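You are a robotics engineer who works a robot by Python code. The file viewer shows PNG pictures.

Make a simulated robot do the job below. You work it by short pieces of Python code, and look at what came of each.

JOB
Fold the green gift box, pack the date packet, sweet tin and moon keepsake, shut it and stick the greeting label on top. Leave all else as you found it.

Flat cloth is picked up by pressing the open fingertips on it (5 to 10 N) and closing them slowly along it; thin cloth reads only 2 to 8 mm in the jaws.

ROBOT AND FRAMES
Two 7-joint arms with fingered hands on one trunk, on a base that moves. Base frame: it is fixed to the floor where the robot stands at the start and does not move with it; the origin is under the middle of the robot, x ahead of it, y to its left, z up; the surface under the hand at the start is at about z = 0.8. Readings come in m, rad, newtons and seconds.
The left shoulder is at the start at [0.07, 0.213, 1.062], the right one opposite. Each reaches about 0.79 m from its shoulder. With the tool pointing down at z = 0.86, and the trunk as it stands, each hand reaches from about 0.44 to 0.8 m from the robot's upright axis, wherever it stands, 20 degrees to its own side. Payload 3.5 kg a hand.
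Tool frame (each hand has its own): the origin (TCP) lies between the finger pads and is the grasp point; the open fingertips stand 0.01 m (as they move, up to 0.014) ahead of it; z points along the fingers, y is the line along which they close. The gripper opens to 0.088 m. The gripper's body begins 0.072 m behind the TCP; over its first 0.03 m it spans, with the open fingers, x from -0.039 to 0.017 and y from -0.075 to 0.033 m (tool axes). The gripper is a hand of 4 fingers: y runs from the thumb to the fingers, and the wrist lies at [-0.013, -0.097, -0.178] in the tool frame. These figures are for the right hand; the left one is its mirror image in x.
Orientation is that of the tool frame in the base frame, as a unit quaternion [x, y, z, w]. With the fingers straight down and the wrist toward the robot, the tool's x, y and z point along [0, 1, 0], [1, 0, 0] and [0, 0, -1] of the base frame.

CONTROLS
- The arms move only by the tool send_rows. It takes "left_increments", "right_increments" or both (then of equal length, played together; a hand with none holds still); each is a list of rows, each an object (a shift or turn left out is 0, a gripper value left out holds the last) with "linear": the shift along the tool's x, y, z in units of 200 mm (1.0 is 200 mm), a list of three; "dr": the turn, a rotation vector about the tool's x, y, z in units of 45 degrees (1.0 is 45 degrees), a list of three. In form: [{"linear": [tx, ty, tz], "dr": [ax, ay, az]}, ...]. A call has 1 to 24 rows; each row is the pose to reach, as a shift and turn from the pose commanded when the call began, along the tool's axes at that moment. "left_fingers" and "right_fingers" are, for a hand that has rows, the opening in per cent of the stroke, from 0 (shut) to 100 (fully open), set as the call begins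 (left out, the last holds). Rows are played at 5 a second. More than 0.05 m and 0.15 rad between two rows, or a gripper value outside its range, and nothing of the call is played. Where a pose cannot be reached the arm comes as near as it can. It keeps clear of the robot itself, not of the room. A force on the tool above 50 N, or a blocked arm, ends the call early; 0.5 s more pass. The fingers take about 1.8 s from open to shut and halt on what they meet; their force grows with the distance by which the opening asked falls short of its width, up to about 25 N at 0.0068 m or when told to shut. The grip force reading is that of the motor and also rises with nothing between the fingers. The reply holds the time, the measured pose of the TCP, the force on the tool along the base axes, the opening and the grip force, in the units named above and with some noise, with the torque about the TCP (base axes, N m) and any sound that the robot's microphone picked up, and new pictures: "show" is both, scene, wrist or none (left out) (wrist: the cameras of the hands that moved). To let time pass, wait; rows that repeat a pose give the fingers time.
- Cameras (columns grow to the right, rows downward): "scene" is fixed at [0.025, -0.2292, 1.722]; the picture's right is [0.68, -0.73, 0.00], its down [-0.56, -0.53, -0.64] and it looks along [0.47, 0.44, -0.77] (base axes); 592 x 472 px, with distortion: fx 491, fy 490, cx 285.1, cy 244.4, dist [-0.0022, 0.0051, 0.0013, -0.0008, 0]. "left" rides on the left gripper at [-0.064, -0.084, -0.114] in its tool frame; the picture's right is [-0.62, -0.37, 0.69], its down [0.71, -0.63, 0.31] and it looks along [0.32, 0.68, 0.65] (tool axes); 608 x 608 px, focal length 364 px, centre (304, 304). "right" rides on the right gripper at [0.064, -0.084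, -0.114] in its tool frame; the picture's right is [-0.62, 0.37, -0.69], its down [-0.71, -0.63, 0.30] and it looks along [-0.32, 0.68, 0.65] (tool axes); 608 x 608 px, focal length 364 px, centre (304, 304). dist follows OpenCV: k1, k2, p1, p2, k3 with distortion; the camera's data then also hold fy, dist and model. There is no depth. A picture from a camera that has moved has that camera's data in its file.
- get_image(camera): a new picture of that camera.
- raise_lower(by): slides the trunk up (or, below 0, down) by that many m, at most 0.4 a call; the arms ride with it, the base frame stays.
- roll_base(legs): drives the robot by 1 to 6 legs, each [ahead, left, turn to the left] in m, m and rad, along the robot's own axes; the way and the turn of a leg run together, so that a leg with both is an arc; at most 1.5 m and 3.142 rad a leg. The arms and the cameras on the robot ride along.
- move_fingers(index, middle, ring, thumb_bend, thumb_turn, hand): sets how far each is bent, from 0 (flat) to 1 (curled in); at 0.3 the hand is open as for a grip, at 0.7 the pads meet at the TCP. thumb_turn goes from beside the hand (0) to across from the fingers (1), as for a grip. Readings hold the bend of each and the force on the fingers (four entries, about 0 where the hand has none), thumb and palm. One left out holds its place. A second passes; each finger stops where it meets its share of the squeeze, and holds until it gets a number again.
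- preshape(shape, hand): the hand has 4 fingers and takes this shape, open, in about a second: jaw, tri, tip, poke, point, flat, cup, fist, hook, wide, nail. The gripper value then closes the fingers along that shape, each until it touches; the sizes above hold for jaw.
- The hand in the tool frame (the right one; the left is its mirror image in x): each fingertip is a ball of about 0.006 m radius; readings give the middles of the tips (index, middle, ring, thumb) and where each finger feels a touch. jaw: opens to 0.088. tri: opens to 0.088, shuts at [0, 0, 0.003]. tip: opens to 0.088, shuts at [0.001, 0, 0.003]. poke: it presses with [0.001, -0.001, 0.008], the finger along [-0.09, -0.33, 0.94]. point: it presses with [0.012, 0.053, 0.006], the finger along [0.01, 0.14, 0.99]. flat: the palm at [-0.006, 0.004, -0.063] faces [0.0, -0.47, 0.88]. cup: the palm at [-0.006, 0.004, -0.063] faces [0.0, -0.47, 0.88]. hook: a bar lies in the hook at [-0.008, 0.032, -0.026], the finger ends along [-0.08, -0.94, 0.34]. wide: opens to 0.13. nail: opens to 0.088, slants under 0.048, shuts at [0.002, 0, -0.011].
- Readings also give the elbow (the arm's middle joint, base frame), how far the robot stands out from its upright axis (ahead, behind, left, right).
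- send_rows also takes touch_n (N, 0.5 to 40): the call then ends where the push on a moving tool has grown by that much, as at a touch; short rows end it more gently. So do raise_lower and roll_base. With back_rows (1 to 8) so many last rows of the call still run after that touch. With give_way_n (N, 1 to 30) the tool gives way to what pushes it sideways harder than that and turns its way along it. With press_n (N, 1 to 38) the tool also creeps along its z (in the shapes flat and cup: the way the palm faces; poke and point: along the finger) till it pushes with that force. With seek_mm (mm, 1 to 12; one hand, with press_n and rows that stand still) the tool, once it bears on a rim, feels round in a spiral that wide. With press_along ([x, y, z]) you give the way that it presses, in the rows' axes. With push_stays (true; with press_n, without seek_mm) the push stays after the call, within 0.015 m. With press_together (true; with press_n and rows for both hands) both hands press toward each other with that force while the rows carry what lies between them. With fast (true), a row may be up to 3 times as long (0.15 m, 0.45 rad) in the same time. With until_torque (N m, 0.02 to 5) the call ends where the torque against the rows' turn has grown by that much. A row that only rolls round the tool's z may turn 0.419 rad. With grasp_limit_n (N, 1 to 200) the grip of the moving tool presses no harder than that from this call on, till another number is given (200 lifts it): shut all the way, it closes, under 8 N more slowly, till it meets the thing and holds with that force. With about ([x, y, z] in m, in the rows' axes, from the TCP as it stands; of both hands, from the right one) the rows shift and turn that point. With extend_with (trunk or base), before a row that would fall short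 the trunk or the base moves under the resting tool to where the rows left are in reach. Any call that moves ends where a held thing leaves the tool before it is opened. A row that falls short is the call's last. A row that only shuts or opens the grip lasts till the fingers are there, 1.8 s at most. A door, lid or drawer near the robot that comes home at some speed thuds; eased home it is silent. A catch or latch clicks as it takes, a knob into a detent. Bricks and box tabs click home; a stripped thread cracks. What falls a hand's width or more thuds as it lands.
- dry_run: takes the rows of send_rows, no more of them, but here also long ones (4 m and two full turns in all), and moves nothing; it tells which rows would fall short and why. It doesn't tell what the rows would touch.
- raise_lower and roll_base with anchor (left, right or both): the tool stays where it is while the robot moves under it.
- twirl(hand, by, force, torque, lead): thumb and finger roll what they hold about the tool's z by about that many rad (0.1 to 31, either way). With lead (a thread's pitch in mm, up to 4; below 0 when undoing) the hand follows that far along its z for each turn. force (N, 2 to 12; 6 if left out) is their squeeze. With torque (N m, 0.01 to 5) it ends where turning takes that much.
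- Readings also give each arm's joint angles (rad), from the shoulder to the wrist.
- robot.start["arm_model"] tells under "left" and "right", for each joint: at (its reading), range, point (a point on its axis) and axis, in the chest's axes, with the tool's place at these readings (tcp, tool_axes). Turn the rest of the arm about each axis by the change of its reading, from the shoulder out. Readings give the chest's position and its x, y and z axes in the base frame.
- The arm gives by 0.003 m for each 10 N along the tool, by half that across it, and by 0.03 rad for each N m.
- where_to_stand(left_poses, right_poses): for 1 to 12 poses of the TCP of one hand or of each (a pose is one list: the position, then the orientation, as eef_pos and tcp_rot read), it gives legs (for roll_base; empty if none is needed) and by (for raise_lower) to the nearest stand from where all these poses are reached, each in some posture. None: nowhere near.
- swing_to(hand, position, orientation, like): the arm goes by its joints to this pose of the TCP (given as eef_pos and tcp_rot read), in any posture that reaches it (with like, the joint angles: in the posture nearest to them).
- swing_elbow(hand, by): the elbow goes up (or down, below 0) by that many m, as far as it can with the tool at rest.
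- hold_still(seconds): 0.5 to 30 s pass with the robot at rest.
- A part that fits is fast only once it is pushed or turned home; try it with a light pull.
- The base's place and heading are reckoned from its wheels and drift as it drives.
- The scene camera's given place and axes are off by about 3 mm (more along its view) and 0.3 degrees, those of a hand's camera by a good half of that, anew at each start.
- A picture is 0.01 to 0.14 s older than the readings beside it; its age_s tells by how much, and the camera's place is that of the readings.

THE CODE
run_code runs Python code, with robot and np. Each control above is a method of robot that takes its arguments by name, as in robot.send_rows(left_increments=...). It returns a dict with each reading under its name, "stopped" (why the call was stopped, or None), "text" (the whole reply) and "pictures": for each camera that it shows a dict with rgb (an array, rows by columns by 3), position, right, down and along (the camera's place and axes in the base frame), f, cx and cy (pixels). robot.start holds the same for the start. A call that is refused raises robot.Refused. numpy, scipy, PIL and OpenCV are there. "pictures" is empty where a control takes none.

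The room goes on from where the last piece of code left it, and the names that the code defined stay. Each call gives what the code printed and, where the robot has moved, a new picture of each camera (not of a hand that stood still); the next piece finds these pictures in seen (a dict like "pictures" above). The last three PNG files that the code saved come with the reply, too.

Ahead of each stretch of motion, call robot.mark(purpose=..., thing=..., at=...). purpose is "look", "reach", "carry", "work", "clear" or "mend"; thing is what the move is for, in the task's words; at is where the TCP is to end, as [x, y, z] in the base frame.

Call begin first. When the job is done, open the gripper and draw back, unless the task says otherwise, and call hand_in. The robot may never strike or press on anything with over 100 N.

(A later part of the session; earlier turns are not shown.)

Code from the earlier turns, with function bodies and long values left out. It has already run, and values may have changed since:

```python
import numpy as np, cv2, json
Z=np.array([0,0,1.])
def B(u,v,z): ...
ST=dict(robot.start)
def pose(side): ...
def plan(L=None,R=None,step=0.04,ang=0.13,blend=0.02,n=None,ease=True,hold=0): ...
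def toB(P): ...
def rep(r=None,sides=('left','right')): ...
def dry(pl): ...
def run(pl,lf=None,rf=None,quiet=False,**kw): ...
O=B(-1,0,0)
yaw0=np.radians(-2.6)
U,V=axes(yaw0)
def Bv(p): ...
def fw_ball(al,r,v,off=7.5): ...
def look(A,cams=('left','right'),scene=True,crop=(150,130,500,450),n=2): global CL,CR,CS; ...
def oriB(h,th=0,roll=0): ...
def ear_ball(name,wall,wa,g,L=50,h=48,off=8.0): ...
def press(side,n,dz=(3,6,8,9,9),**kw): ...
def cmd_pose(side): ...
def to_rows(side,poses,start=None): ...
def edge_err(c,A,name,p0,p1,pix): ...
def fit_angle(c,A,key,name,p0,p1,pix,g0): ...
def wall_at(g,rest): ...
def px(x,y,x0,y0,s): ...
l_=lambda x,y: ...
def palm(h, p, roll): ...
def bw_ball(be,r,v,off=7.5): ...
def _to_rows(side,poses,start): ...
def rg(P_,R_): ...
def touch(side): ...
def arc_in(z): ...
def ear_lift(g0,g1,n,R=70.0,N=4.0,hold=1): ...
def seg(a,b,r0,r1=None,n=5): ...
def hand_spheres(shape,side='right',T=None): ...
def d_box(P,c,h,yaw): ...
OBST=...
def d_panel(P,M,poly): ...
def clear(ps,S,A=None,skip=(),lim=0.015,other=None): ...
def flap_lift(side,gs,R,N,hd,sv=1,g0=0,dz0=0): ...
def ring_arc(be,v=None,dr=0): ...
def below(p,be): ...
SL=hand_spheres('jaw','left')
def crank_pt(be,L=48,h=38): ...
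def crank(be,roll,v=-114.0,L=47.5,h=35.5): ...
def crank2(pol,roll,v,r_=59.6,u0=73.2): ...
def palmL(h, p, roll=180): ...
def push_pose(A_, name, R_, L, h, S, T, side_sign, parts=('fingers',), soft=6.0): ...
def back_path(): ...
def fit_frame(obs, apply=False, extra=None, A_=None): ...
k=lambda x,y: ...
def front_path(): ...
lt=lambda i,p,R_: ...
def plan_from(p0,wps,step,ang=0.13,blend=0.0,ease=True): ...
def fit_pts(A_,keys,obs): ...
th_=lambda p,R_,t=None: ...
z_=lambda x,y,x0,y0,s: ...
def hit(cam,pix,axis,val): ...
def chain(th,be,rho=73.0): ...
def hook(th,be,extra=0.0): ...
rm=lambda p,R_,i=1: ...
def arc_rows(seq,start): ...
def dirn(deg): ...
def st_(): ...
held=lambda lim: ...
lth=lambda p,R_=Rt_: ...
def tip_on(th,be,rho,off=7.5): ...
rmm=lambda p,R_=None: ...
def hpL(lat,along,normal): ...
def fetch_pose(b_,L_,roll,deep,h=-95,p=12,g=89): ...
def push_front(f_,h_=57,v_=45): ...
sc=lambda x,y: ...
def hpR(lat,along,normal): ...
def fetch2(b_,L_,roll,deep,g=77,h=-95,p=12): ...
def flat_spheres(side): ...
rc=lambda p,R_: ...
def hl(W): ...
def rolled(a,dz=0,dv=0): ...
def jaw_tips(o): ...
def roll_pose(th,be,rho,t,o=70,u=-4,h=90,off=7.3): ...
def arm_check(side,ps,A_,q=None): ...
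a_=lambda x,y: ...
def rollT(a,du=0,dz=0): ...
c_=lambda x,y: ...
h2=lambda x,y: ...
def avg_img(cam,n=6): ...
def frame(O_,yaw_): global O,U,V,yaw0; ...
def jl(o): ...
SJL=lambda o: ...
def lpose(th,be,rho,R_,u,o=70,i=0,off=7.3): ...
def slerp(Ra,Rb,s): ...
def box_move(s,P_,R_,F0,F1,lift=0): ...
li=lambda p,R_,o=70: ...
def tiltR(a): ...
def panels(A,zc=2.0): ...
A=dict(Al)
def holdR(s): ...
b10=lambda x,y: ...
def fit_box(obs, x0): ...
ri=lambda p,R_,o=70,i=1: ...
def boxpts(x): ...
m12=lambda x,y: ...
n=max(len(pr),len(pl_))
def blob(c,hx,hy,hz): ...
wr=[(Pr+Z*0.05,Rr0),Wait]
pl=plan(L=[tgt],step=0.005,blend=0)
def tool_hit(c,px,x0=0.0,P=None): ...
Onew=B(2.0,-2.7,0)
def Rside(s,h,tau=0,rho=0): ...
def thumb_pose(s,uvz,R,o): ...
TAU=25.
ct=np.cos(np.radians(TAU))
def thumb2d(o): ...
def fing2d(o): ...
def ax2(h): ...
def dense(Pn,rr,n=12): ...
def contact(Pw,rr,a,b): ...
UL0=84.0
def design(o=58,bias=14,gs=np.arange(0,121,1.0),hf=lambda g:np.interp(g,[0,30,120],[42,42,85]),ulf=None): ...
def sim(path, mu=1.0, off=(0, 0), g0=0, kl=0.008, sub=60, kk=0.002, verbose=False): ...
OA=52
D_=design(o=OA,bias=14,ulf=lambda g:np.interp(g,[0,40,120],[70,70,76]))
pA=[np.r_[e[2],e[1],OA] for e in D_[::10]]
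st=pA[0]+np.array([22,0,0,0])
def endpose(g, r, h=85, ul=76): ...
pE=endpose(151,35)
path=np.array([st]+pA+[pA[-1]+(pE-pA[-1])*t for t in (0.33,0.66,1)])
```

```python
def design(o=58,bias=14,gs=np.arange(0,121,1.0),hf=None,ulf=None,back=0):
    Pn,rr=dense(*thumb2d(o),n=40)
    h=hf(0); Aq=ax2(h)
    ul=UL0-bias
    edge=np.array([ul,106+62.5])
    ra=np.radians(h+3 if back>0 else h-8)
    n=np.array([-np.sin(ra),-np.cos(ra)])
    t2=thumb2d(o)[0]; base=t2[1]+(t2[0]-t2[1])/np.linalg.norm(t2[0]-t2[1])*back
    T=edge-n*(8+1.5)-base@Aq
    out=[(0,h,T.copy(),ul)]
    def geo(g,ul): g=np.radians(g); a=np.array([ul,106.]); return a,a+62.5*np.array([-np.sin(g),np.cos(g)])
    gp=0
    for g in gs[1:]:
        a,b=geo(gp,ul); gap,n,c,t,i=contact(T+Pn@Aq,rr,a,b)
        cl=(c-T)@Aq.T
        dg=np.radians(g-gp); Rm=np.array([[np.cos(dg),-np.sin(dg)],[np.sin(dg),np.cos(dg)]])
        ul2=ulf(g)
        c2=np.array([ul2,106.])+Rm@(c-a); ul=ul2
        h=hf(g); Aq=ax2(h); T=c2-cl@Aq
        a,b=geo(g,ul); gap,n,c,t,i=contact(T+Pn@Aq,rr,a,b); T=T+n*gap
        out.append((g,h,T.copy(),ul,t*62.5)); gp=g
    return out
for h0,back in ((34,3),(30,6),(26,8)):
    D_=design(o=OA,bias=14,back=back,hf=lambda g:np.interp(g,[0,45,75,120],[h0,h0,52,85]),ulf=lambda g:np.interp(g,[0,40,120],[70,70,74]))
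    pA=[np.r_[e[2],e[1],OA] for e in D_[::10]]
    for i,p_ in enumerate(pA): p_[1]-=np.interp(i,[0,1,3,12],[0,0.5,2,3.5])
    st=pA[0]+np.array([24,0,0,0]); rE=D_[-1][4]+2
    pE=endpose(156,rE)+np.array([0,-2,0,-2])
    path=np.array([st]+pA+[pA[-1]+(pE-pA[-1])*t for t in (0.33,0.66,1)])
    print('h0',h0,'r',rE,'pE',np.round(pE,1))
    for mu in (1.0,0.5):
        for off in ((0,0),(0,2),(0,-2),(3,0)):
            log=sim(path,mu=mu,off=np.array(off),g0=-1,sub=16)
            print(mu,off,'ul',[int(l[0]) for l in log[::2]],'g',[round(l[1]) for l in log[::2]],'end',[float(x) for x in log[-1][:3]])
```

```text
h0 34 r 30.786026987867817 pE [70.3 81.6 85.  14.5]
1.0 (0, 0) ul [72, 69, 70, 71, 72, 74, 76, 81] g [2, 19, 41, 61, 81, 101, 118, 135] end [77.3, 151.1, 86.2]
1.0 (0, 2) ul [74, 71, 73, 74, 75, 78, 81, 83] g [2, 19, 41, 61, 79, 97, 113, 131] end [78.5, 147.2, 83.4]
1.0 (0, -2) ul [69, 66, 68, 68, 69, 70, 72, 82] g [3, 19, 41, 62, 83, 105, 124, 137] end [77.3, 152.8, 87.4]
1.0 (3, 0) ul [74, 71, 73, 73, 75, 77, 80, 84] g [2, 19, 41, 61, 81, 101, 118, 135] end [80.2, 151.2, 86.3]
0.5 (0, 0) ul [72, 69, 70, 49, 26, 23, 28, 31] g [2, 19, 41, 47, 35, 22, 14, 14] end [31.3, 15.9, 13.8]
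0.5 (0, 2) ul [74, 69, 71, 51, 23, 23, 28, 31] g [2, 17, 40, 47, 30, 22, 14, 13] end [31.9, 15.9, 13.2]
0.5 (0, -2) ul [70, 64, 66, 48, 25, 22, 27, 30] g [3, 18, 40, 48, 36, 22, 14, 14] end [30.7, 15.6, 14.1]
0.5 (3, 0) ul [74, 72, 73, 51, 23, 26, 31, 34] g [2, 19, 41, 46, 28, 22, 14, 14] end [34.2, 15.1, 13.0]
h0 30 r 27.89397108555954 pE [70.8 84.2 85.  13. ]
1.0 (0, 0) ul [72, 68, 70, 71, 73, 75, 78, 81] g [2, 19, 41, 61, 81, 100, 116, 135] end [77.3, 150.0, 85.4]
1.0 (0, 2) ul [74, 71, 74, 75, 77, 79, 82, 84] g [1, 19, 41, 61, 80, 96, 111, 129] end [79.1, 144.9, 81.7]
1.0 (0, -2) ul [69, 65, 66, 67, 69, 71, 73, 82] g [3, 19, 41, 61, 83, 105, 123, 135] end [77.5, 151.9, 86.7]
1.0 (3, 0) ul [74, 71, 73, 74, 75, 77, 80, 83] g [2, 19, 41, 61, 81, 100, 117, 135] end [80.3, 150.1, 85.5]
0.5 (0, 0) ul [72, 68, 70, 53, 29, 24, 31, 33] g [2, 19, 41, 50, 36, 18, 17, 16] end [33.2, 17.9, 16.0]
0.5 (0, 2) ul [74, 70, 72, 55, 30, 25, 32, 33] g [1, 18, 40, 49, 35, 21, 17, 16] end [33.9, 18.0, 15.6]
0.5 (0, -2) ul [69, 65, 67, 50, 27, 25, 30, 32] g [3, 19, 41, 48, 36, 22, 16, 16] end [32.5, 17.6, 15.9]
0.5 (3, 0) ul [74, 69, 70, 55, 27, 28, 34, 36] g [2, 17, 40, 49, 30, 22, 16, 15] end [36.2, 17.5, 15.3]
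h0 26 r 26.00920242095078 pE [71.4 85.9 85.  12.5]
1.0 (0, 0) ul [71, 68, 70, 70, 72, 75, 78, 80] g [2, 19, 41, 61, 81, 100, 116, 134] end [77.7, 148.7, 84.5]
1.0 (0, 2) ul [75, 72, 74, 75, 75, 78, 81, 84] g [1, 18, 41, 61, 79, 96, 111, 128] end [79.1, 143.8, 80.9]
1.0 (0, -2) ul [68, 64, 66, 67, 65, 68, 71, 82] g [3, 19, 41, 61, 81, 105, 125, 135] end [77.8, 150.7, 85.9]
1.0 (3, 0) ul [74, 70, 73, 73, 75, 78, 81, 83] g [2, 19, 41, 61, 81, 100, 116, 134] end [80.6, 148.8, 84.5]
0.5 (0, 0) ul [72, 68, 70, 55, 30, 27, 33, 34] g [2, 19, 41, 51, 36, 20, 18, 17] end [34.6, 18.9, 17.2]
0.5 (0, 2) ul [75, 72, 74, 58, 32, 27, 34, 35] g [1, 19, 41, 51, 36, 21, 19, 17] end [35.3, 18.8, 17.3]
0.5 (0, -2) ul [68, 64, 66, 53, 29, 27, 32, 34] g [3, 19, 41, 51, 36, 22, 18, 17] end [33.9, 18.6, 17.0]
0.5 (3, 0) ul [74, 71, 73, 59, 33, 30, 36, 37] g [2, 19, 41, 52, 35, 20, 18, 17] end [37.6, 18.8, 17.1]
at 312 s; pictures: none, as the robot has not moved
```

```python
for h0,back in ((34,3),(30,4)):
    D_=design(o=OA,bias=14,back=back,hf=lambda g:np.interp(g,[0,70,90,120],[h0,h0,50,82]),ulf=lambda g:np.interp(g,[0,40,120],[70,72,75]))
    pA=[np.r_[e[2],e[1],OA] for e in D_[::10]]
    for i,p_ in enumerate(pA): p_[1]-=np.interp(i,[0,1,3,12],[0,0.5,2,3.5])
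    st=pA[0]+np.array([24,0,0,0]); rE=D_[-1][4]+2
    pE=endpose(156,rE)+np.array([0,-2,0,-2])
    path=np.array([st]+pA+[pA[-1]+(pE-pA[-1])*t for t in (0.33,0.66,1)])
    print('h0',h0,'r',rE,'pE',np.round(pE,1))
    for mu in (1.0,0.5):
        for off in ((0,0),(0,2),(0,-2),(3,0)):
            log=sim(path,mu=mu,off=np.array(off),g0=-1,sub=16)
            print(mu,off,'ul',[int(l[0]) for l in log[::2]],'g',[round(l[1]) for l in log[::2]],'end',[float(x) for x in log[-1][:3]])
    if h0==34: PATH=path.copy()
for p_ in PATH:
    Aq=ax2(p_[2]); print(np.round(p_,1),'thumb',np.round(p_[:2]+thumb2d(p_[3])[0][2]@Aq,1),'fing',np.round(p_[:2]+fing2d(p_[3])[0][1]@Aq,1))
```

```text
h0 34 r 31.12155479284931 pE [70.1 81.3 85.  14.5]
1.0 (0, 0) ul [72, 70, 72, 72, 73, 75, 78, 81] g [2, 19, 41, 61, 81, 101, 118, 135] end [77.0, 151.6, 86.5]
1.0 (0, 2) ul [74, 72, 75, 76, 77, 79, 82, 83] g [2, 19, 41, 61, 80, 97, 112, 131] end [78.6, 147.2, 83.4]
1.0 (0, -2) ul [69, 67, 69, 70, 70, 72, 74, 82] g [3, 19, 41, 62, 83, 105, 124, 137] end [77.1, 153.2, 87.7]
1.0 (3, 0) ul [74, 72, 75, 75, 76, 78, 81, 84] g [2, 19, 41, 61, 81, 101, 118, 135] end [80.0, 151.6, 86.6]
0.5 (0, 0) ul [72, 70, 72, 67, 68, 70, 80, 84] g [2, 19, 41, 58, 79, 102, 117, 132] end [78.5, 149.3, 84.9]
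0.5 (0, 2) ul [74, 70, 73, 68, 69, 72, 76, 84] g [2, 17, 40, 57, 76, 98, 116, 130] end [78.7, 147.1, 83.3]
0.5 (0, -2) ul [70, 65, 68, 64, 66, 68, 83, 84] g [3, 18, 40, 58, 82, 106, 117, 134] end [78.4, 151.3, 86.3]
0.5 (3, 0) ul [74, 73, 75, 67, 68, 71, 82, 87] g [2, 19, 41, 57, 78, 102, 117, 132] end [81.5, 149.3, 84.9]
h0 30 r 30.228779648955705 pE [70.5 82.1 85.  14.5]
1.0 (0, 0) ul [72, 69, 72, 73, 73, 76, 78, 81] g [2, 19, 41, 61, 81, 101, 117, 135] end [77.4, 150.8, 86.0]
1.0 (0, 2) ul [74, 73, 76, 77, 77, 80, 83, 84] g [1, 19, 41, 61, 80, 97, 112, 130] end [79.0, 146.2, 82.7]
1.0 (0, -2) ul [69, 66, 69, 68, 70, 71, 74, 82] g [3, 19, 41, 61, 83, 105, 124, 136] end [77.5, 152.5, 87.2]
1.0 (3, 0) ul [74, 72, 75, 76, 76, 79, 81, 84] g [2, 19, 41, 61, 81, 101, 117, 135] end [80.3, 150.9, 86.0]
0.5 (0, 0) ul [72, 67, 70, 70, 71, 73, 79, 85] g [2, 18, 40, 60, 80, 101, 117, 131] end [78.9, 148.4, 84.3]
0.5 (0, 2) ul [74, 72, 74, 74, 75, 77, 81, 85] g [1, 18, 40, 60, 79, 97, 113, 129] end [79.1, 146.2, 82.7]
0.5 (0, -2) ul [69, 67, 69, 69, 69, 71, 83, 85] g [3, 19, 41, 61, 83, 105, 117, 134] end [78.8, 150.5, 85.8]
0.5 (3, 0) ul [74, 70, 73, 73, 74, 76, 82, 88] g [2, 17, 40, 60, 80, 101, 117, 131] end [81.9, 148.5, 84.3]
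[135.4 196.1  34.   52. ] thumb [120.1 171. ] fing [153.8 218.5]
[111.4 196.1  34.   52. ] thumb [ 96.1 171. ] fing [129.8 218.5]
[100.9 194.9  34.   52. ] thumb [ 85.6 169.8] fing [119.3 217.3]
[ 90.7 191.4  34.   52. ] thumb [ 75.4 166.3] fing [109.1 213.9]
[ 81.1 186.2  34.   52. ] thumb [ 65.8 161.1] fing [ 99.5 208.7]
[ 72.4 180.   34.   52. ] thumb [ 57.1 154.9] fing [ 90.8 202.4]
[ 64.9 172.2  34.   52. ] thumb [ 49.6 147.1] fing [ 83.3 194.7]
[ 58.9 163.4  34.   52. ] thumb [ 43.6 138.3] fing [ 77.3 185.8]
[ 54.6 154.   34.   52. ] thumb [ 39.3 128.9] fing [ 73.  176.4]
[ 56.1 140.2  42.   52. ] thumb [ 37.5 117.4] fing [ 77.5 159.8]
[ 59.6 130.7  50.   52. ] thumb [ 37.9 110.8] fing [ 83.4 147.2]
[ 64.7 120.2  60.7  52. ] thumb [ 39.7 104.7] fing [ 91.2 132. ]
[ 69.8 109.9  71.3  52. ] thumb [42.5 99.3] fing [ 98.1 116.6]
[ 74.8 100.1  82.   52. ] thumb [45.9 94.7] fing [103.7 101.5]
[73.2 93.9 83.  39.6] thumb [49.5 89.6] fing [96.8 94.1]
[71.7 87.7 84.  27.2] thumb [53.2 84.4] fing [89.9 86.9]
[70.1 81.3 85.  14.5] thumb [57.1 78.8] fing [82.7 79.7]
at 312 s; pictures: none, as the robot has not moved
```

```python
h0=32
D_=design(o=OA,bias=14,back=3.5,hf=lambda g:np.interp(g,[0,70,90,120],[h0,h0,50,82]),ulf=lambda g:np.interp(g,[0,40,120],[70,72,75]))
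pA=[np.r_[e[2],e[1],OA] for e in D_[::10]]
for i,p_ in enumerate(pA): p_[1]-=np.interp(i,[0,1,3,12],[0,0.5,2,3.5])
pE=endpose(156,D_[-1][4]+2)+np.array([0,-2,0,-2])
ZF=160
def fpose(s,w,z=ZF,du=0,dv=0): return (B(w[0]+du,s*(w[1]+dv),z),Rside(s,w[2],TAU))
print(np.round(pA[0],1),np.round(pE,1))
for k_ in ('dates','tin'): OBST.pop(k_,None)
print(list(OBST.keys()))
p0=cmd_pose('left')
preL=fpose(1,[128,212,h0])
wl=[(B(3,63,105),oriB(0)),(B(20,190,150),slerp(oriB(0),preL[1],0.6)),fpose(1,[75,222,h0]),preL]
psL=[p0]*3+plan_from(p0,wl,0.04,0.14,blend=0.03)
Pmo=(B(1,-59,13.5),oriB(0))
p0r=cmd_pose('right')
wr=[(B(1,-75,122),oriB(0)),(B(1,-59,95),oriB(0)),(B(1,-59,24),oriB(0))]
psR=plan_from(p0r,wr,0.035,0.13,blend=0.02)
print(len(psL),len(psR))
n=len(psL); psR=[p0r]*(n-len(psR)-1)+psR+[psR[-1]]
SL=hand_spheres('jaw','left',None); SR=hand_spheres('jaw','right',None)
for p,R in psL: print(np.round(toB(p)),end=' ')
print()
print(clear(psL[3:],SJL(80),A,lim=0.012))
print(clear(psR[-12:],SR,A,lim=0.012))
def hh(a,b,Sa,Sb):
    ca=np.vstack([v[0] for v in Sa.values()])@a[1].T+a[0]; ra=np.concatenate([v[1] for v in Sa.values()])
    cb=np.vstack([v[0] for v in Sb.values()])@b[1].T+b[0]; rb=np.concatenate([v[1] for v in Sb.values()])
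    return (np.linalg.norm(ca[:,None]-cb[None],axis=2)-ra[:,None]-rb[None]).min()
print([int(hh(a,b,SL,SR)*1000) for a,b in zip(psL,psR)])
pl={'left':psL,'right':psR}
print(dry(pl))
```

```text
[110.8 197.2  32.   52. ] [70.3 81.7 85.  14.5]
['stand', 'label']
Traceback (most recent call last):
  File "code209", line 15, in <module>
    psL=[p0]*3+plan_from(p0,wl,0.04,0.14,blend=0.03)
               ~~~~~~~~~^^^^^^^^^^^^^^^^^^^^^^^^^^^^
  File "code77", line 17, in plan_from
    return sample(*dense([p0]+list(wps),blend),step,ang,None,ease)[0]
                   ~~~~~^^^^^^^^^^^^^^^^^^^^^^
  File "code205", line 15, in dense
    out.append(Pn[i]*(1-t)+Pn[i+1]*t); r2.append(rr[i]*(1-t)+rr[i+1]*t)
               ~~~~~^^~~~~
TypeError: can't multiply sequence by non-int of type 'numpy.float64'
at 312 s; pictures: none, as the robot has not moved
```

```python
import linecache
dense2d=dense
def srcof(key,name):
    L=linecache.getlines(key); i=[j for j,l in enumerate(L) if l.startswith('def %s('%name)][0]
    j=i+1
    while j<len(L) and (L[j].startswith((' ','\t')) or not L[j].strip()): j+=1
    return ''.join(L[i:j])
exec(srcof('code6','dense'))
exec(srcof('code205','sim').replace('dense(','dense2d('))
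key=[k_ for k_ in linecache.cache if str(k_).startswith('code') and any(l.startswith('def design(') for l in linecache.getlines(k_))][-1]
exec(srcof(key,'design').replace('dense(','dense2d('))
for nm in ('clear','cmd_pose','hand_spheres'):
    key=[k_ for k_ in linecache.cache if str(k_).startswith('code') and any(l.startswith('def %s('%nm) for l in linecache.getlines(k_))][-1]
    print(srcof(key,nm))
psL=[p0]*3+plan_from(p0,wl,0.04,0.14,blend=0.03)
Pmo=(B(1,-59,13.5),oriB(0))
p0r=cmd_pose('right')
wr=[(B(1,-75,122),oriB(0)),(B(1,-59,95),oriB(0)),(B(1,-59,24),oriB(0))]
psR=plan_from(p0r,wr,0.035,0.13,blend=0.02)
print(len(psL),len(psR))
n=len(psL); psR=[p0r]*(n-len(psR)-1)+psR+[psR[-1]]
SL=hand_spheres('jaw','left',None); SR=hand_spheres('jaw','right',None)
for p,R in psL: print(np.round(toB(p)),end=' ')
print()
print(clear(psL[3:],SJL(80),A,lim=0.012))
print(clear(psR[-12:],SR,A,lim=0.012))
def hh(a,b,Sa,Sb):
    ca=np.vstack([v[0] for v in Sa.values()])@a[1].T+a[0]; ra=np.concatenate([v[1] for v in Sa.values()])
    cb=np.vstack([v[0] for v in Sb.values()])@b[1].T+b[0]; rb=np.concatenate([v[1] for v in Sb.values()])
    return (np.linalg.norm(ca[:,None]-cb[None],axis=2)-ra[:,None]-rb[None]).min()
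print([int(hh(a,b,SL,SR)*1000) for a,b in zip(psL,psR)])
pl={'left':psL,'right':psR}
print(dry(pl))
```

```text
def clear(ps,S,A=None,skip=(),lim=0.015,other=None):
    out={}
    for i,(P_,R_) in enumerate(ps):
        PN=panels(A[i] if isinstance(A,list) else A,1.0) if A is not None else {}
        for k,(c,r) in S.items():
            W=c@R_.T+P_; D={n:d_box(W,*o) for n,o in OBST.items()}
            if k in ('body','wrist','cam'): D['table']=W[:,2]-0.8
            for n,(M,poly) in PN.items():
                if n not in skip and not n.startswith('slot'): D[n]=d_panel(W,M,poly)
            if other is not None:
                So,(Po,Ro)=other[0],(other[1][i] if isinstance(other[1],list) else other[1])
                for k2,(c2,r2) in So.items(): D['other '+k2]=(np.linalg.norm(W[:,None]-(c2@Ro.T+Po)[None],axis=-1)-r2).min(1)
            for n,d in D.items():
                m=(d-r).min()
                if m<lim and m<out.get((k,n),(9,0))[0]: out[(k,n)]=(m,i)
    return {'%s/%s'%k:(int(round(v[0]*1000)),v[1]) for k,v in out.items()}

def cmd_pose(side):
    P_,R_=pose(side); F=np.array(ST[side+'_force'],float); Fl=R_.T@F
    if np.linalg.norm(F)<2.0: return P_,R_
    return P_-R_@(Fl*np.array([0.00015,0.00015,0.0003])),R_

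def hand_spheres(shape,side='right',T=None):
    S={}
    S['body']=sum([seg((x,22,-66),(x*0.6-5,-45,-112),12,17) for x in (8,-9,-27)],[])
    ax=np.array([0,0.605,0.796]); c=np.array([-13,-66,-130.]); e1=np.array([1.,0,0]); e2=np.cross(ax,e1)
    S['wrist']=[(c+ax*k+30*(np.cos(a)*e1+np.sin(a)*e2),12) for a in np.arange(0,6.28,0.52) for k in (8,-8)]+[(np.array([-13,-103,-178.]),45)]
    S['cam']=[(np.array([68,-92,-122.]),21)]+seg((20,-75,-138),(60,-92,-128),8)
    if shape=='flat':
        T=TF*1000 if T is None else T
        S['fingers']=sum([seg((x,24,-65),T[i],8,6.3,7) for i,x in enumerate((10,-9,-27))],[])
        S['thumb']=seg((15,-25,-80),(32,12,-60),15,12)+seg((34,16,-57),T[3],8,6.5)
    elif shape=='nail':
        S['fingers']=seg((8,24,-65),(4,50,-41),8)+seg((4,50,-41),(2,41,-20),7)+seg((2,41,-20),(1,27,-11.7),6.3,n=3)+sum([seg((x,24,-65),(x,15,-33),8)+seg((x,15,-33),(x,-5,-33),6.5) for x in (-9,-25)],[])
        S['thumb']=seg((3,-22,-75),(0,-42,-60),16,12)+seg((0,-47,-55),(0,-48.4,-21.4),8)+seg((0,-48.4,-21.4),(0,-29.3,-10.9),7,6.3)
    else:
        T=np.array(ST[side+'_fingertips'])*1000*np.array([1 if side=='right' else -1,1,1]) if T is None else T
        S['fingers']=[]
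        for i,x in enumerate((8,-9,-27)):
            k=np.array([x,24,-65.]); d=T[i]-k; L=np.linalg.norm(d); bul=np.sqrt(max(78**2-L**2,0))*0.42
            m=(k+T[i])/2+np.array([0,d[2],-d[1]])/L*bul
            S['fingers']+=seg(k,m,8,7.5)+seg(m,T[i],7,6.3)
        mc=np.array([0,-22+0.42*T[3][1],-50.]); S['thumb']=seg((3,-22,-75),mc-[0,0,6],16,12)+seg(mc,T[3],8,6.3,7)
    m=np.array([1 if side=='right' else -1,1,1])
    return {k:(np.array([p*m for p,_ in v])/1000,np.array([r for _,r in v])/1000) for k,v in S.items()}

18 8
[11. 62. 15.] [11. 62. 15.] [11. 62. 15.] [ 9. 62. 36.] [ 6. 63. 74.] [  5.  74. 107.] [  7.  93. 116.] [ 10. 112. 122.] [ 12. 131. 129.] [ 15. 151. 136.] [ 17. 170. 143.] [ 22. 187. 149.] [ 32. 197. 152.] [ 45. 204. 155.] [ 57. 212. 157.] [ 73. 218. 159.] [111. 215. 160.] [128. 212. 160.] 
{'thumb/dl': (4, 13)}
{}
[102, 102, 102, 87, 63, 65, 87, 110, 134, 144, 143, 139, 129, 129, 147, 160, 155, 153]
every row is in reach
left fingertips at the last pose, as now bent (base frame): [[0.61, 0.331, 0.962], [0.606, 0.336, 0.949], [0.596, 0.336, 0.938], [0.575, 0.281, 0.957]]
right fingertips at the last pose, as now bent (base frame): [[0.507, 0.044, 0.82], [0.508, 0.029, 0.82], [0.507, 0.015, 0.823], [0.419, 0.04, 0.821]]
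at 312 s; pictures: scene
```

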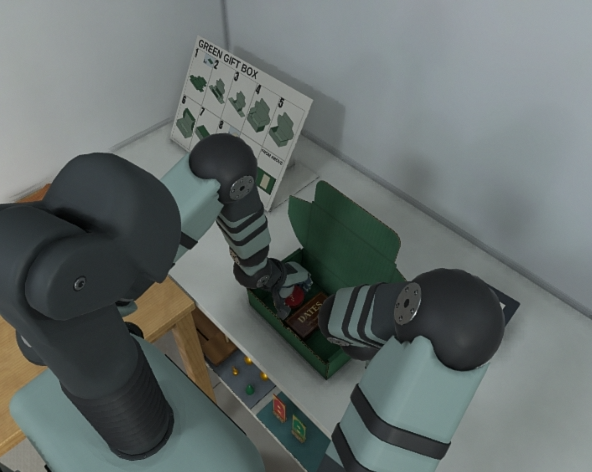

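```python
rep(); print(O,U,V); print(pose('left')[0],p0[0],ST['t'])
for nm in ('frame','look','avg_img'):
    key=[k_ for k_ in linecache.cache if str(k_).startswith('code') and any(l.startswith('def %s('%nm) for l in linecache.getlines(k_))][-1]
    print(srcof(key,nm))
```

```text
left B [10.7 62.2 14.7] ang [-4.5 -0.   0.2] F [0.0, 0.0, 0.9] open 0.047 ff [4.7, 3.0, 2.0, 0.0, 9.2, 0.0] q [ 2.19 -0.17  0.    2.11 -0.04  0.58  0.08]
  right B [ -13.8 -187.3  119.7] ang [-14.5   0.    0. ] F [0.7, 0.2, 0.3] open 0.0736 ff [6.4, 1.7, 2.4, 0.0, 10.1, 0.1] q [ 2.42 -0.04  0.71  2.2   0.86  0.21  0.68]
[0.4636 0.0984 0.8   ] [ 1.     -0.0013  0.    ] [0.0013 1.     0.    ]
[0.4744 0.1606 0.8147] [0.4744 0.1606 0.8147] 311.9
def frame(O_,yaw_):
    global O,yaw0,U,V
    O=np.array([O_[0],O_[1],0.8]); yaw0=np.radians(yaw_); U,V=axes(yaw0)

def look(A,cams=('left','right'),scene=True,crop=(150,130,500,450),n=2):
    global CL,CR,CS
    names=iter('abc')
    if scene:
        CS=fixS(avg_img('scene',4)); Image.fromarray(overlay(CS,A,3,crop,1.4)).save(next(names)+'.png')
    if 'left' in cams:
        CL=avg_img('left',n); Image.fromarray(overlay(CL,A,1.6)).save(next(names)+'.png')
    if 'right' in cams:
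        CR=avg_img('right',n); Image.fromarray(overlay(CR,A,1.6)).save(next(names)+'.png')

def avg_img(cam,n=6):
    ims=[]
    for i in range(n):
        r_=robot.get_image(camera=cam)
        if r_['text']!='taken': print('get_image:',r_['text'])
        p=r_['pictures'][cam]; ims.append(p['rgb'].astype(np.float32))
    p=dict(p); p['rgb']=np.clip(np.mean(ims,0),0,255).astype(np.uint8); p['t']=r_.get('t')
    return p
at 312 s; pictures: none, as the robot has not moved
```

```python
frame(O,-4.387); rep()
p0=cmd_pose('left')
waitL=fpose(1,[30,215,h0],z=155)
wl=[(B(3,63,105),oriB(0)),(B(10,150,140),slerp(oriB(0),waitL[1],0.55)),waitL]
psL=[p0]*3+plan_from(p0,wl,0.04,0.14,blend=0.03)
Pmo=(B(1,-59,13.5),oriB(0))
p0r=cmd_pose('right')
wr=[(B(1,-75,122),oriB(0)),(B(1,-59,95),oriB(0)),(B(1,-59,24),oriB(0))]
psR=plan_from(p0r,wr,0.03,0.13,blend=0.02)
print(len(psL),len(psR))
n=len(psL)+1; psL=psL+[psL[-1]]; psR=[p0r]*(n-len(psR))+psR
for p,R in psL: print(np.round(toB(p)),end=' ')
print()
print(clear(psL[3:],SJL(80),A,lim=0.014))
print(clear(psR[-12:],SR,A,lim=0.014))
print([int(hh(a,b,SL,SR)*1000) for a,b in zip(psL,psR)])
pl={'left':psL,'right':psR}
print(dry(pl))
```

```text
left B [ 6.  62.8 14.7] ang [-4.5 -0.   0.2] F [0.0, 0.0, 0.9] open 0.047 ff [4.7, 3.0, 2.0, 0.0, 9.2, 0.0] q [ 2.19 -0.17  0.    2.11 -0.04  0.58  0.08]
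  right B [   0.3 -187.8  119.7] ang [-14.5   0.    0. ] F [0.7, 0.2, 0.3] open 0.0736 ff [6.4, 1.7, 2.4, 0.0, 10.1, 0.1] q [ 2.42 -0.04  0.71  2.2   0.86  0.21  0.68]
17 9
[ 6. 63. 15.] [ 6. 63. 15.] [ 6. 63. 15.] [ 5. 63. 36.] [ 4. 63. 74.] [  4.  71. 107.] [  5.  86. 114.] [  6. 100. 120.] [  7. 114. 126.] [  8. 129. 131.] [ 10. 143. 137.] [ 12. 157. 141.] [ 16. 170. 145.] [ 20. 183. 148.] [ 24. 196. 151.] [ 28. 209. 154.] [ 30. 215. 155.] [ 30. 215. 155.] 
{}
{'fingers/base': (12, 11), 'thumb/base': (13, 11)}
[102, 102, 102, 88, 67, 69, 87, 105, 123, 129, 124, 118, 112, 108, 120, 143, 157, 159]
every row is in reach
left fingertips at the last pose, as now bent (base frame): [[0.529, 0.33, 0.957], [0.526, 0.335, 0.944], [0.516, 0.336, 0.933], [0.491, 0.282, 0.952]]
right fingertips at the last pose, as now bent (base frame): [[0.503, 0.041, 0.82], [0.503, 0.026, 0.82], [0.501, 0.012, 0.823], [0.415, 0.043, 0.821]]
at 312 s; pictures: scene
```

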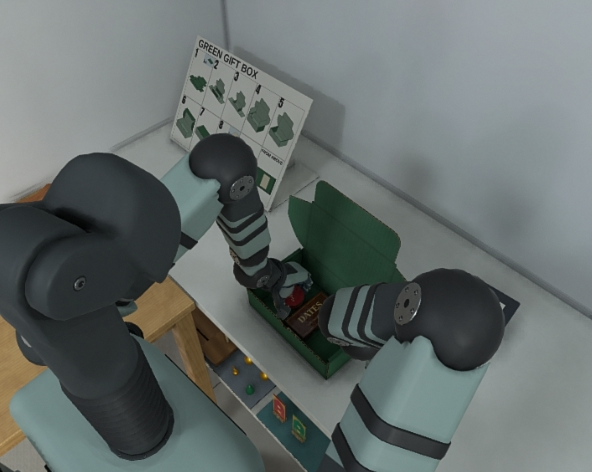

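```python
pl={'left':[psL[0]]+psL,'right':[psR[0]]+psR}
robot.mark(purpose="carry", thing="moon keepsake", at=[float(x) for x in Pmo[0]])
r=run(pl,lf=80)
look(A)
```

```text
t=317.9 stopped: None
   | left joints allow a turn about the tool's z of: [3.84, 0.0]
   | right joints allow a turn about the tool's z of: [0.349, -3.316]
  left B [ 28.7 215.2 154.1] ang [ 53.8  -0.  -65. ] F [-0.1, -0.2, -0.2] open 0.0692 ff [0.1, 0.0, 0.1, 0.1, 0.0, 0.1] q [ 2.38  0.88 -0.25  2.27 -0.86  0.87 -0.14]
  right B [ -0.2 -59.3  22.8] ang [-4.5  0.2 -0.1] F [-0.7, -0.1, 0.0] open 0.0728 ff [6.5, 1.8, 1.9, 0.1, 10.3, 0.0] q [ 1.92 -0.24  0.9   1.76  1.07  0.37  0.5 ]
at 318 s; pictures: scene, right, left, a.png, b.png, c.png
```

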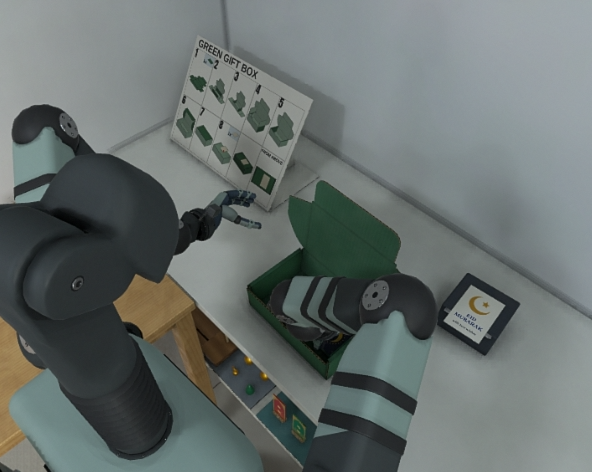

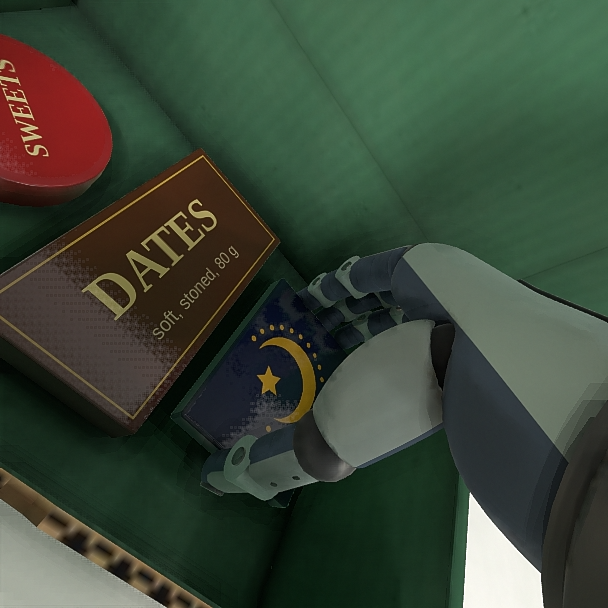

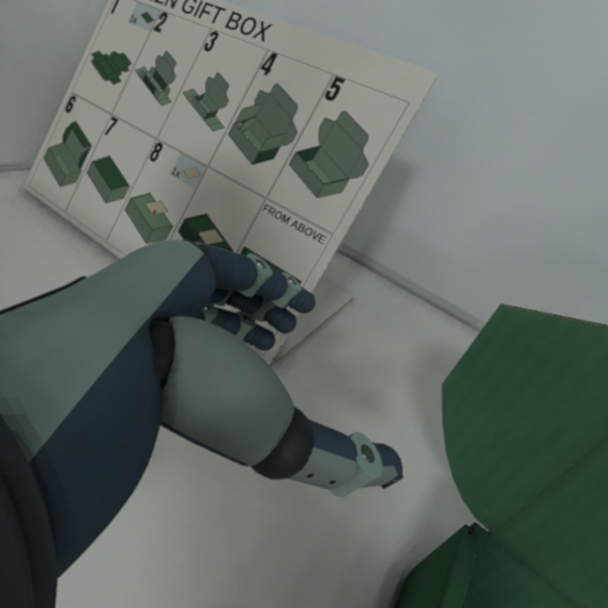

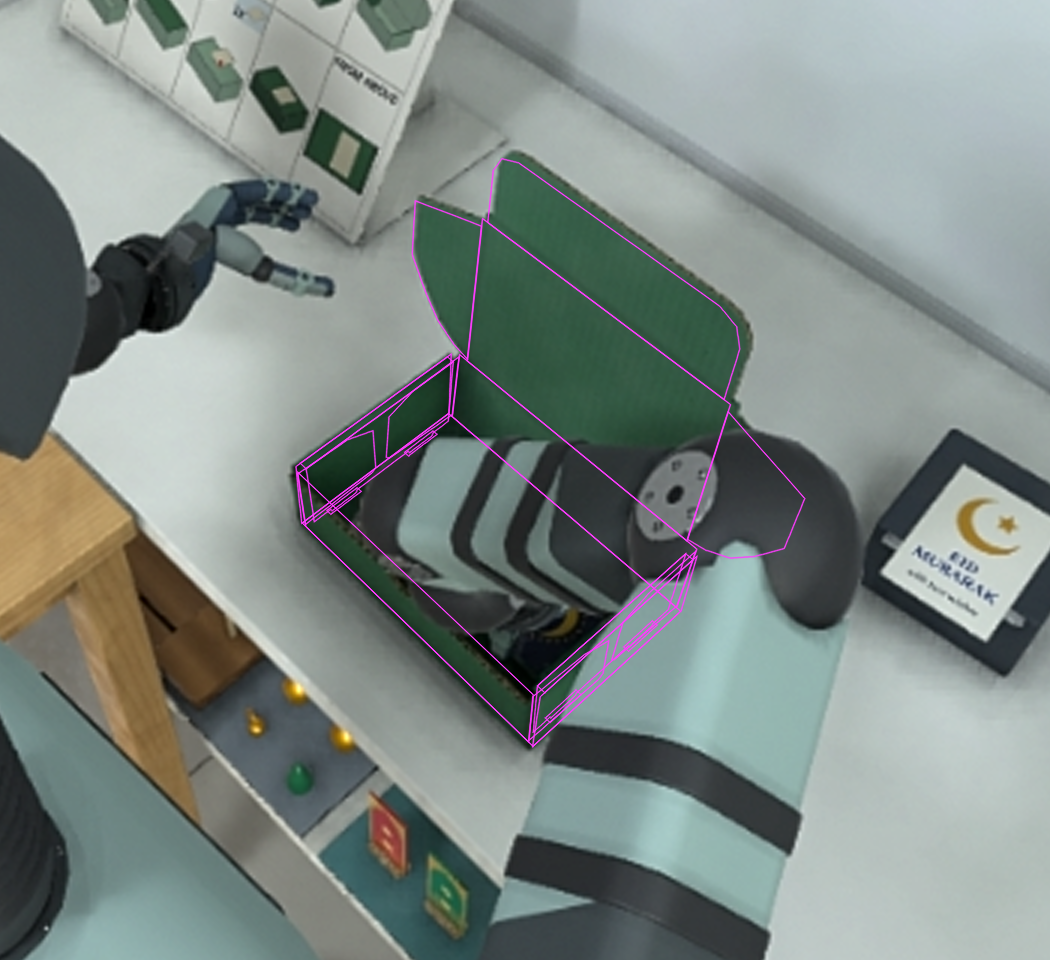

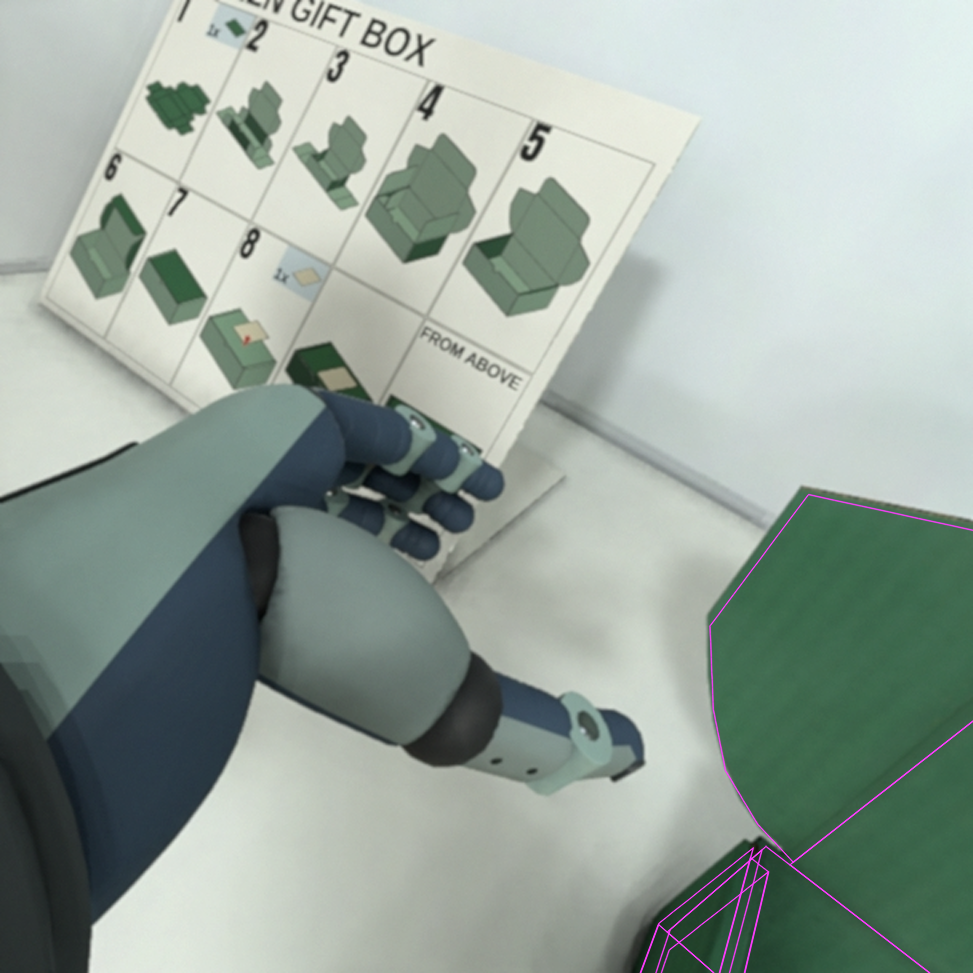

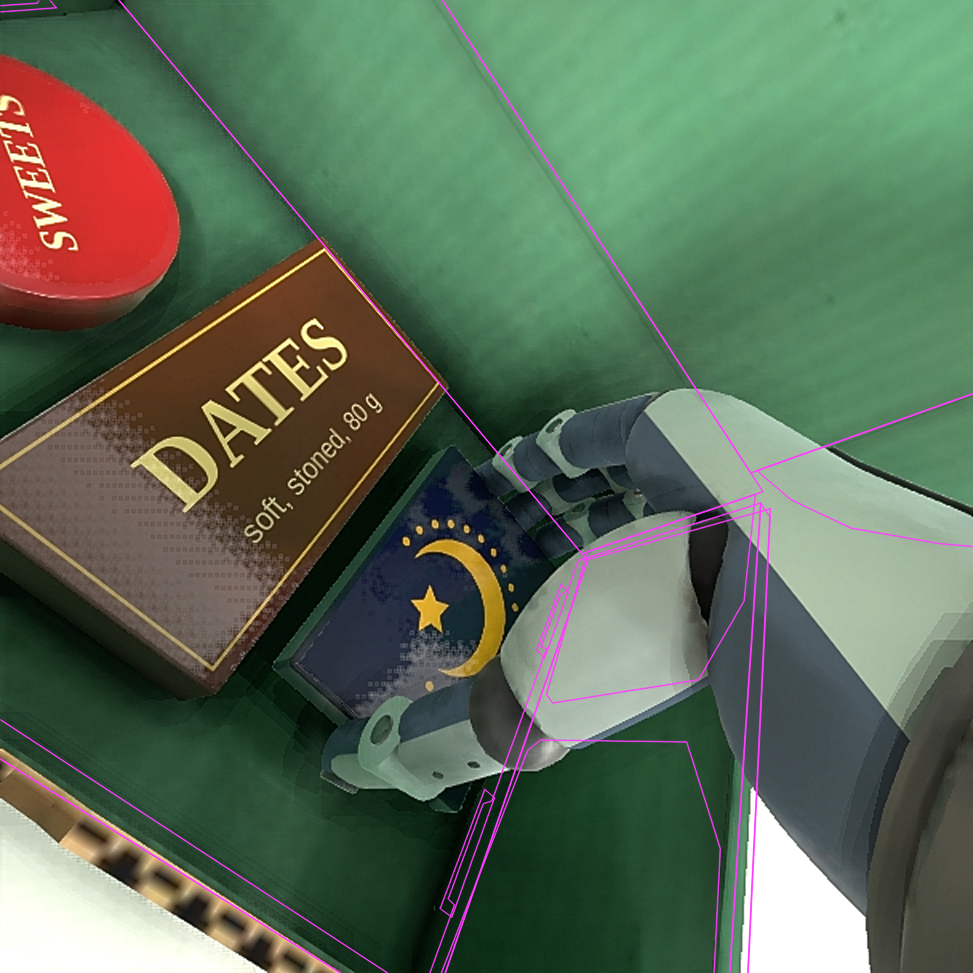

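```python
pl=plan(R=[(B(1,-59,11.5),oriB(0))],step=0.005,blend=0)
r=run(pl,touch_n=3)
```

```text
t=319.5 stopped: stopped in row 4 (right hand): the force on the tool changed by as much as was asked; the commanded pose now lies on the row's line, as far along as the tool got
   | right joints allow a turn about the tool's z of: [0.524, -3.316]
   | stopped in row 4 (right hand): the force on the tool changed by as much as was asked; the commanded pose now lies on the row's line, as far along as the tool got
  right B [  2.1 -57.9  14.2] ang [-4.5  0.2  0. ] F [-0.5, 0.0, 0.4] open 0.0738 ff [5.9, 2.1, 1.6, 0.0, 9.5, 0.1] q [ 1.9  -0.26  0.88  1.73  1.06  0.38  0.49]
at 320 s; pictures: scene, right
```

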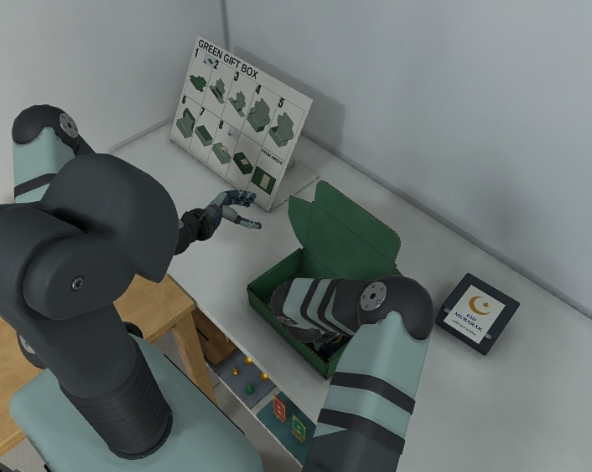

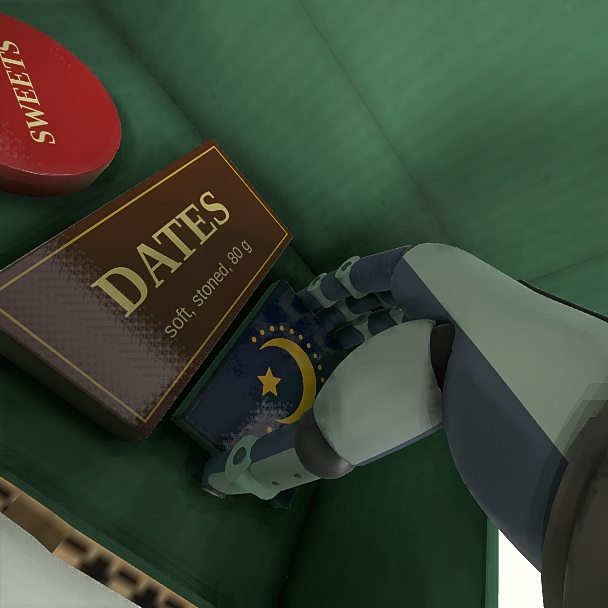

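```python
p0=cmd_pose('right')
waitR=fpose(-1,[30,215,h0],z=155)
wr=[(B(0,-58,105),oriB(0)),(B(8,-150,140),slerp(oriB(0),waitR[1],0.55)),waitR]
psR=[p0]*4+plan_from(p0,wr,0.04,0.14,blend=0.03)
S100=hand_spheres('jaw','right',jaw_tips(100))
c_=clear(psR[3:],S100,A,lim=0.014); print(len(psR),c_)
pl={'right':psR}
d_=dry(pl); print(d_)
if 'every row' in d_ and all(v[0]>=3 for k_,v in c_.items()):
    robot.mark(purpose="clear", thing="moon keepsake", at=[float(x) for x in waitR[0]])
    r=run(pl,rf=100)
    look(A)
```

```text
18 {'fingers/base': (3, 0), 'thumb/base': (4, 0)}
right hand would fall short: row 16, 17, 18 (row 16: the arm would meet the robot's body; short by 0.015 m and 0.14 rad; another posture of the arm reaches the last pose; with extend_with the robot looks for a place from which the rows are in reach)
right fingertips at the last pose, as now bent (base frame): [[0.502, -0.155, 0.957], [0.497, -0.157, 0.943], [0.489, -0.162, 0.933], [0.458, -0.078, 0.953]]
at 320 s; pictures: scene
```

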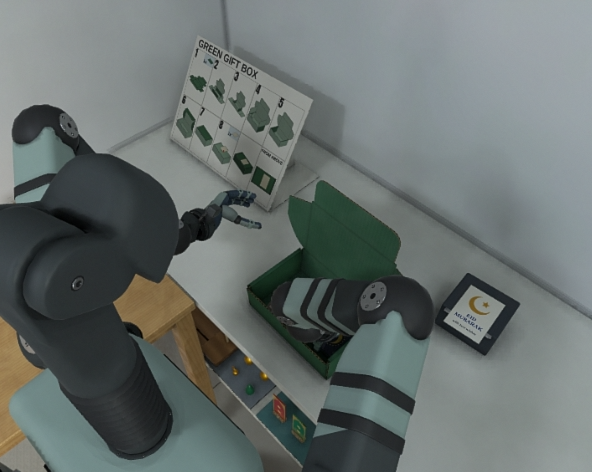

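```python
def fpose(s,w,z=ZF,du=0,dv=0,tau=None): return (B(w[0]+du,s*(w[1]+dv),z),Rside(s,w[2],TAU if tau is None else tau))
for tau in (25,32,38,45):
    for s,side in ((-1,'right'),(1,'left')):
        w1=fpose(s,[60,222,h0],z=160,tau=tau)
        ps=([(B(0,-58,105),oriB(0)),(B(20,-160,140),slerp(oriB(0),w1[1],0.5))] if s<0 else [])+[w1,fpose(s,[128,212,h0],tau=tau)]+[fpose(s,p_,tau=tau) for p_ in pA]+[fpose(s,pE,tau=tau)]
        print(tau,side,dry({side:ps}).split('\n')[0])
print(ST['right_elbow'] if 'right_elbow' in ST else [k_ for k_ in ST])
```

```text
25 right right hand would fall short: row 10, 11, 12, 13 (row 10: the arm would meet the robot's body; short by 0.008 m and 0.0 rad; another posture of the arm reaches the last pose; with extend_with the robot looks for a place from which the rows are in reach)
25 left every row is in reach
32 right every row is in reach
32 left every row is in reach
38 right every row is in reach
38 left every row is in reach
45 right every row is in reach
45 left every row is in reach
[0.3385, -0.1149, 1.2111]
at 320 s; pictures: scene
```

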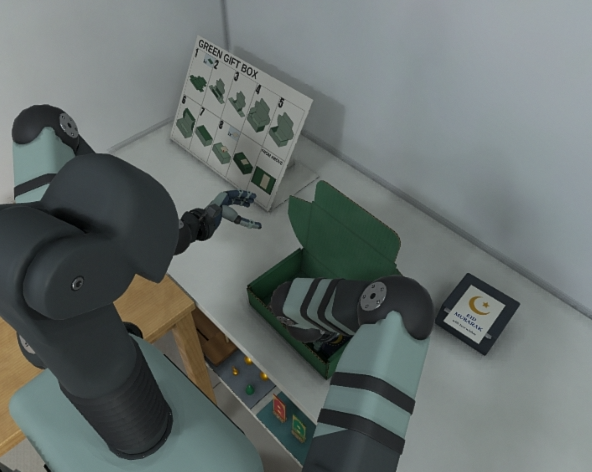

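```python
TAU=36.; ct=np.cos(np.radians(TAU)); h0=33
D_=design(o=OA,bias=14,back=4.5,hf=lambda g:np.interp(g,[0,70,90,120],[h0,h0,50,82]),ulf=lambda g:np.interp(g,[0,40,120],[70,72,75]))
pA=[np.r_[e[2],e[1],OA] for e in D_[::10]]
for i,p_ in enumerate(pA): p_[1]-=np.interp(i,[0,1,3,12],[0,0.5,2,3.5])
pE=endpose(156,D_[-1][4]+2)+np.array([0,-2,0,-2])
PATH=np.array([pA[0]+np.array([24,0,0,0])]+pA+[pA[-1]+(pE-pA[-1])*t for t in (0.33,0.66,1)])
print(np.round(PATH,1))
for mu in (1.0,0.5):
    for off in ((0,0),(0,2),(0,-2)):
        log=sim(PATH,mu=mu,off=np.array(off),g0=-1,sub=16)
        print(mu,off,'ul',[int(l[0]) for l in log[::2]],'g',[round(l[1]) for l in log[::2]],'end',[float(x) for x in log[-1][:3]])
AE=dict(A,dl=150,dr=150,lid=5.5)
print('end',clear([fpose(-1,pE)],hand_spheres('jaw','right',jaw_tips(15)),AE,lim=0.02))
p0=cmd_pose('right')
waitR=fpose(-1,[55,222,h0],z=158)
wr=[(B(0,-58,105),oriB(0)),(B(12,-160,140),slerp(oriB(0),waitR[1],0.5)),waitR]
psR=[p0]*4+plan_from(p0,wr,0.04,0.14,blend=0.03)
c_=clear(psR[3:],S100,A,lim=0.014); print(len(psR),c_)
pl={'right':psR}
d_=dry(pl); print(d_)
```

```text
[[134.7 196.8  33.   52. ]
 [110.7 196.8  33.   52. ]
 [100.3 195.7  33.   52. ]
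 [ 90.  192.3  33.   52. ]
 [ 80.4 187.   33.   52. ]
 [ 71.8 180.8  33.   52. ]
 [ 64.2 173.   33.   52. ]
 [ 58.2 164.2  33.   52. ]
 [ 54.1 155.   33.   52. ]
 [ 55.9 140.3  41.5  52. ]
 [ 59.6 130.6  50.   52. ]
 [ 64.7 120.1  60.7  52. ]
 [ 69.8 109.8  71.3  52. ]
 [ 74.7  99.9  82.   52. ]
 [ 73.3  93.7  83.   39.8]
 [ 71.8  87.5  84.   27.6]
 [ 70.3  81.1  85.   15. ]]
1.0 (0, 0) ul [72, 69, 72, 72, 73, 75, 78, 81] g [2, 19, 41, 61, 81, 101, 118, 135] end [77.3, 151.2, 86.3]
1.0 (0, 2) ul [74, 72, 75, 76, 77, 79, 82, 83] g [2, 19, 41, 61, 80, 97, 112, 131] end [78.7, 147.1, 83.3]
1.0 (0, -2) ul [69, 67, 69, 70, 71, 72, 75, 82] g [3, 20, 41, 62, 83, 105, 123, 137] end [77.4, 152.8, 87.4]
0.5 (0, 0) ul [72, 69, 72, 69, 71, 73, 80, 85] g [2, 19, 41, 59, 80, 101, 117, 132] end [78.9, 148.9, 84.6]
0.5 (0, 2) ul [74, 69, 72, 70, 72, 74, 77, 85] g [2, 17, 39, 58, 79, 98, 115, 130] end [79.0, 146.7, 83.1]
0.5 (0, -2) ul [69, 66, 68, 66, 67, 69, 83, 85] g [3, 19, 40, 60, 82, 106, 117, 134] end [78.8, 150.9, 86.0]
end {'body/lid': (15, 0), 'body/dr': (15, 0), 'fingers/lid': (-3, 0), 'fingers/dr': (1, 0), 'thumb/lid': (13, 0), 'thumb/dr': (-4, 0)}
17 {'fingers/base': (3, 0), 'thumb/base': (4, 0)}
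every row is in reach
right fingertips at the last pose, as now bent (base frame): [[0.527, -0.163, 0.959], [0.52, -0.167, 0.947], [0.511, -0.172, 0.939], [0.482, -0.088, 0.956]]
at 320 s; pictures: scene
```

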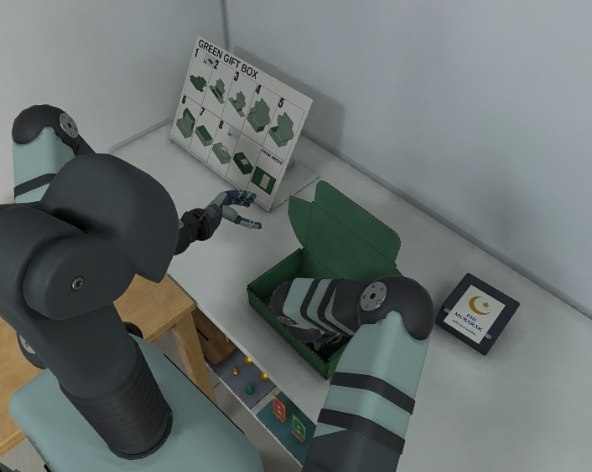

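```python
robot.mark(purpose="clear", thing="moon keepsake", at=[float(x) for x in waitR[0]])
r=run(pl,rf=100)
look(A)
```

```text
t=328.2 stopped: None
   | right joints allow a turn about the tool's z of: [2.618, -0.175]
  right B [  56.5 -220.8  157.6] ang [-61.4  -0.1  53.8] F [-0.3, -0.5, 1.0] open 0.0836 ff [0.1, 0.1, 0.1, 0.0, 0.0, 0.0] q [ 2.27 -0.17  0.6   2.32  1.27  0.69  2.29]
at 328 s; pictures: scene, right, a.png, b.png, c.png
```

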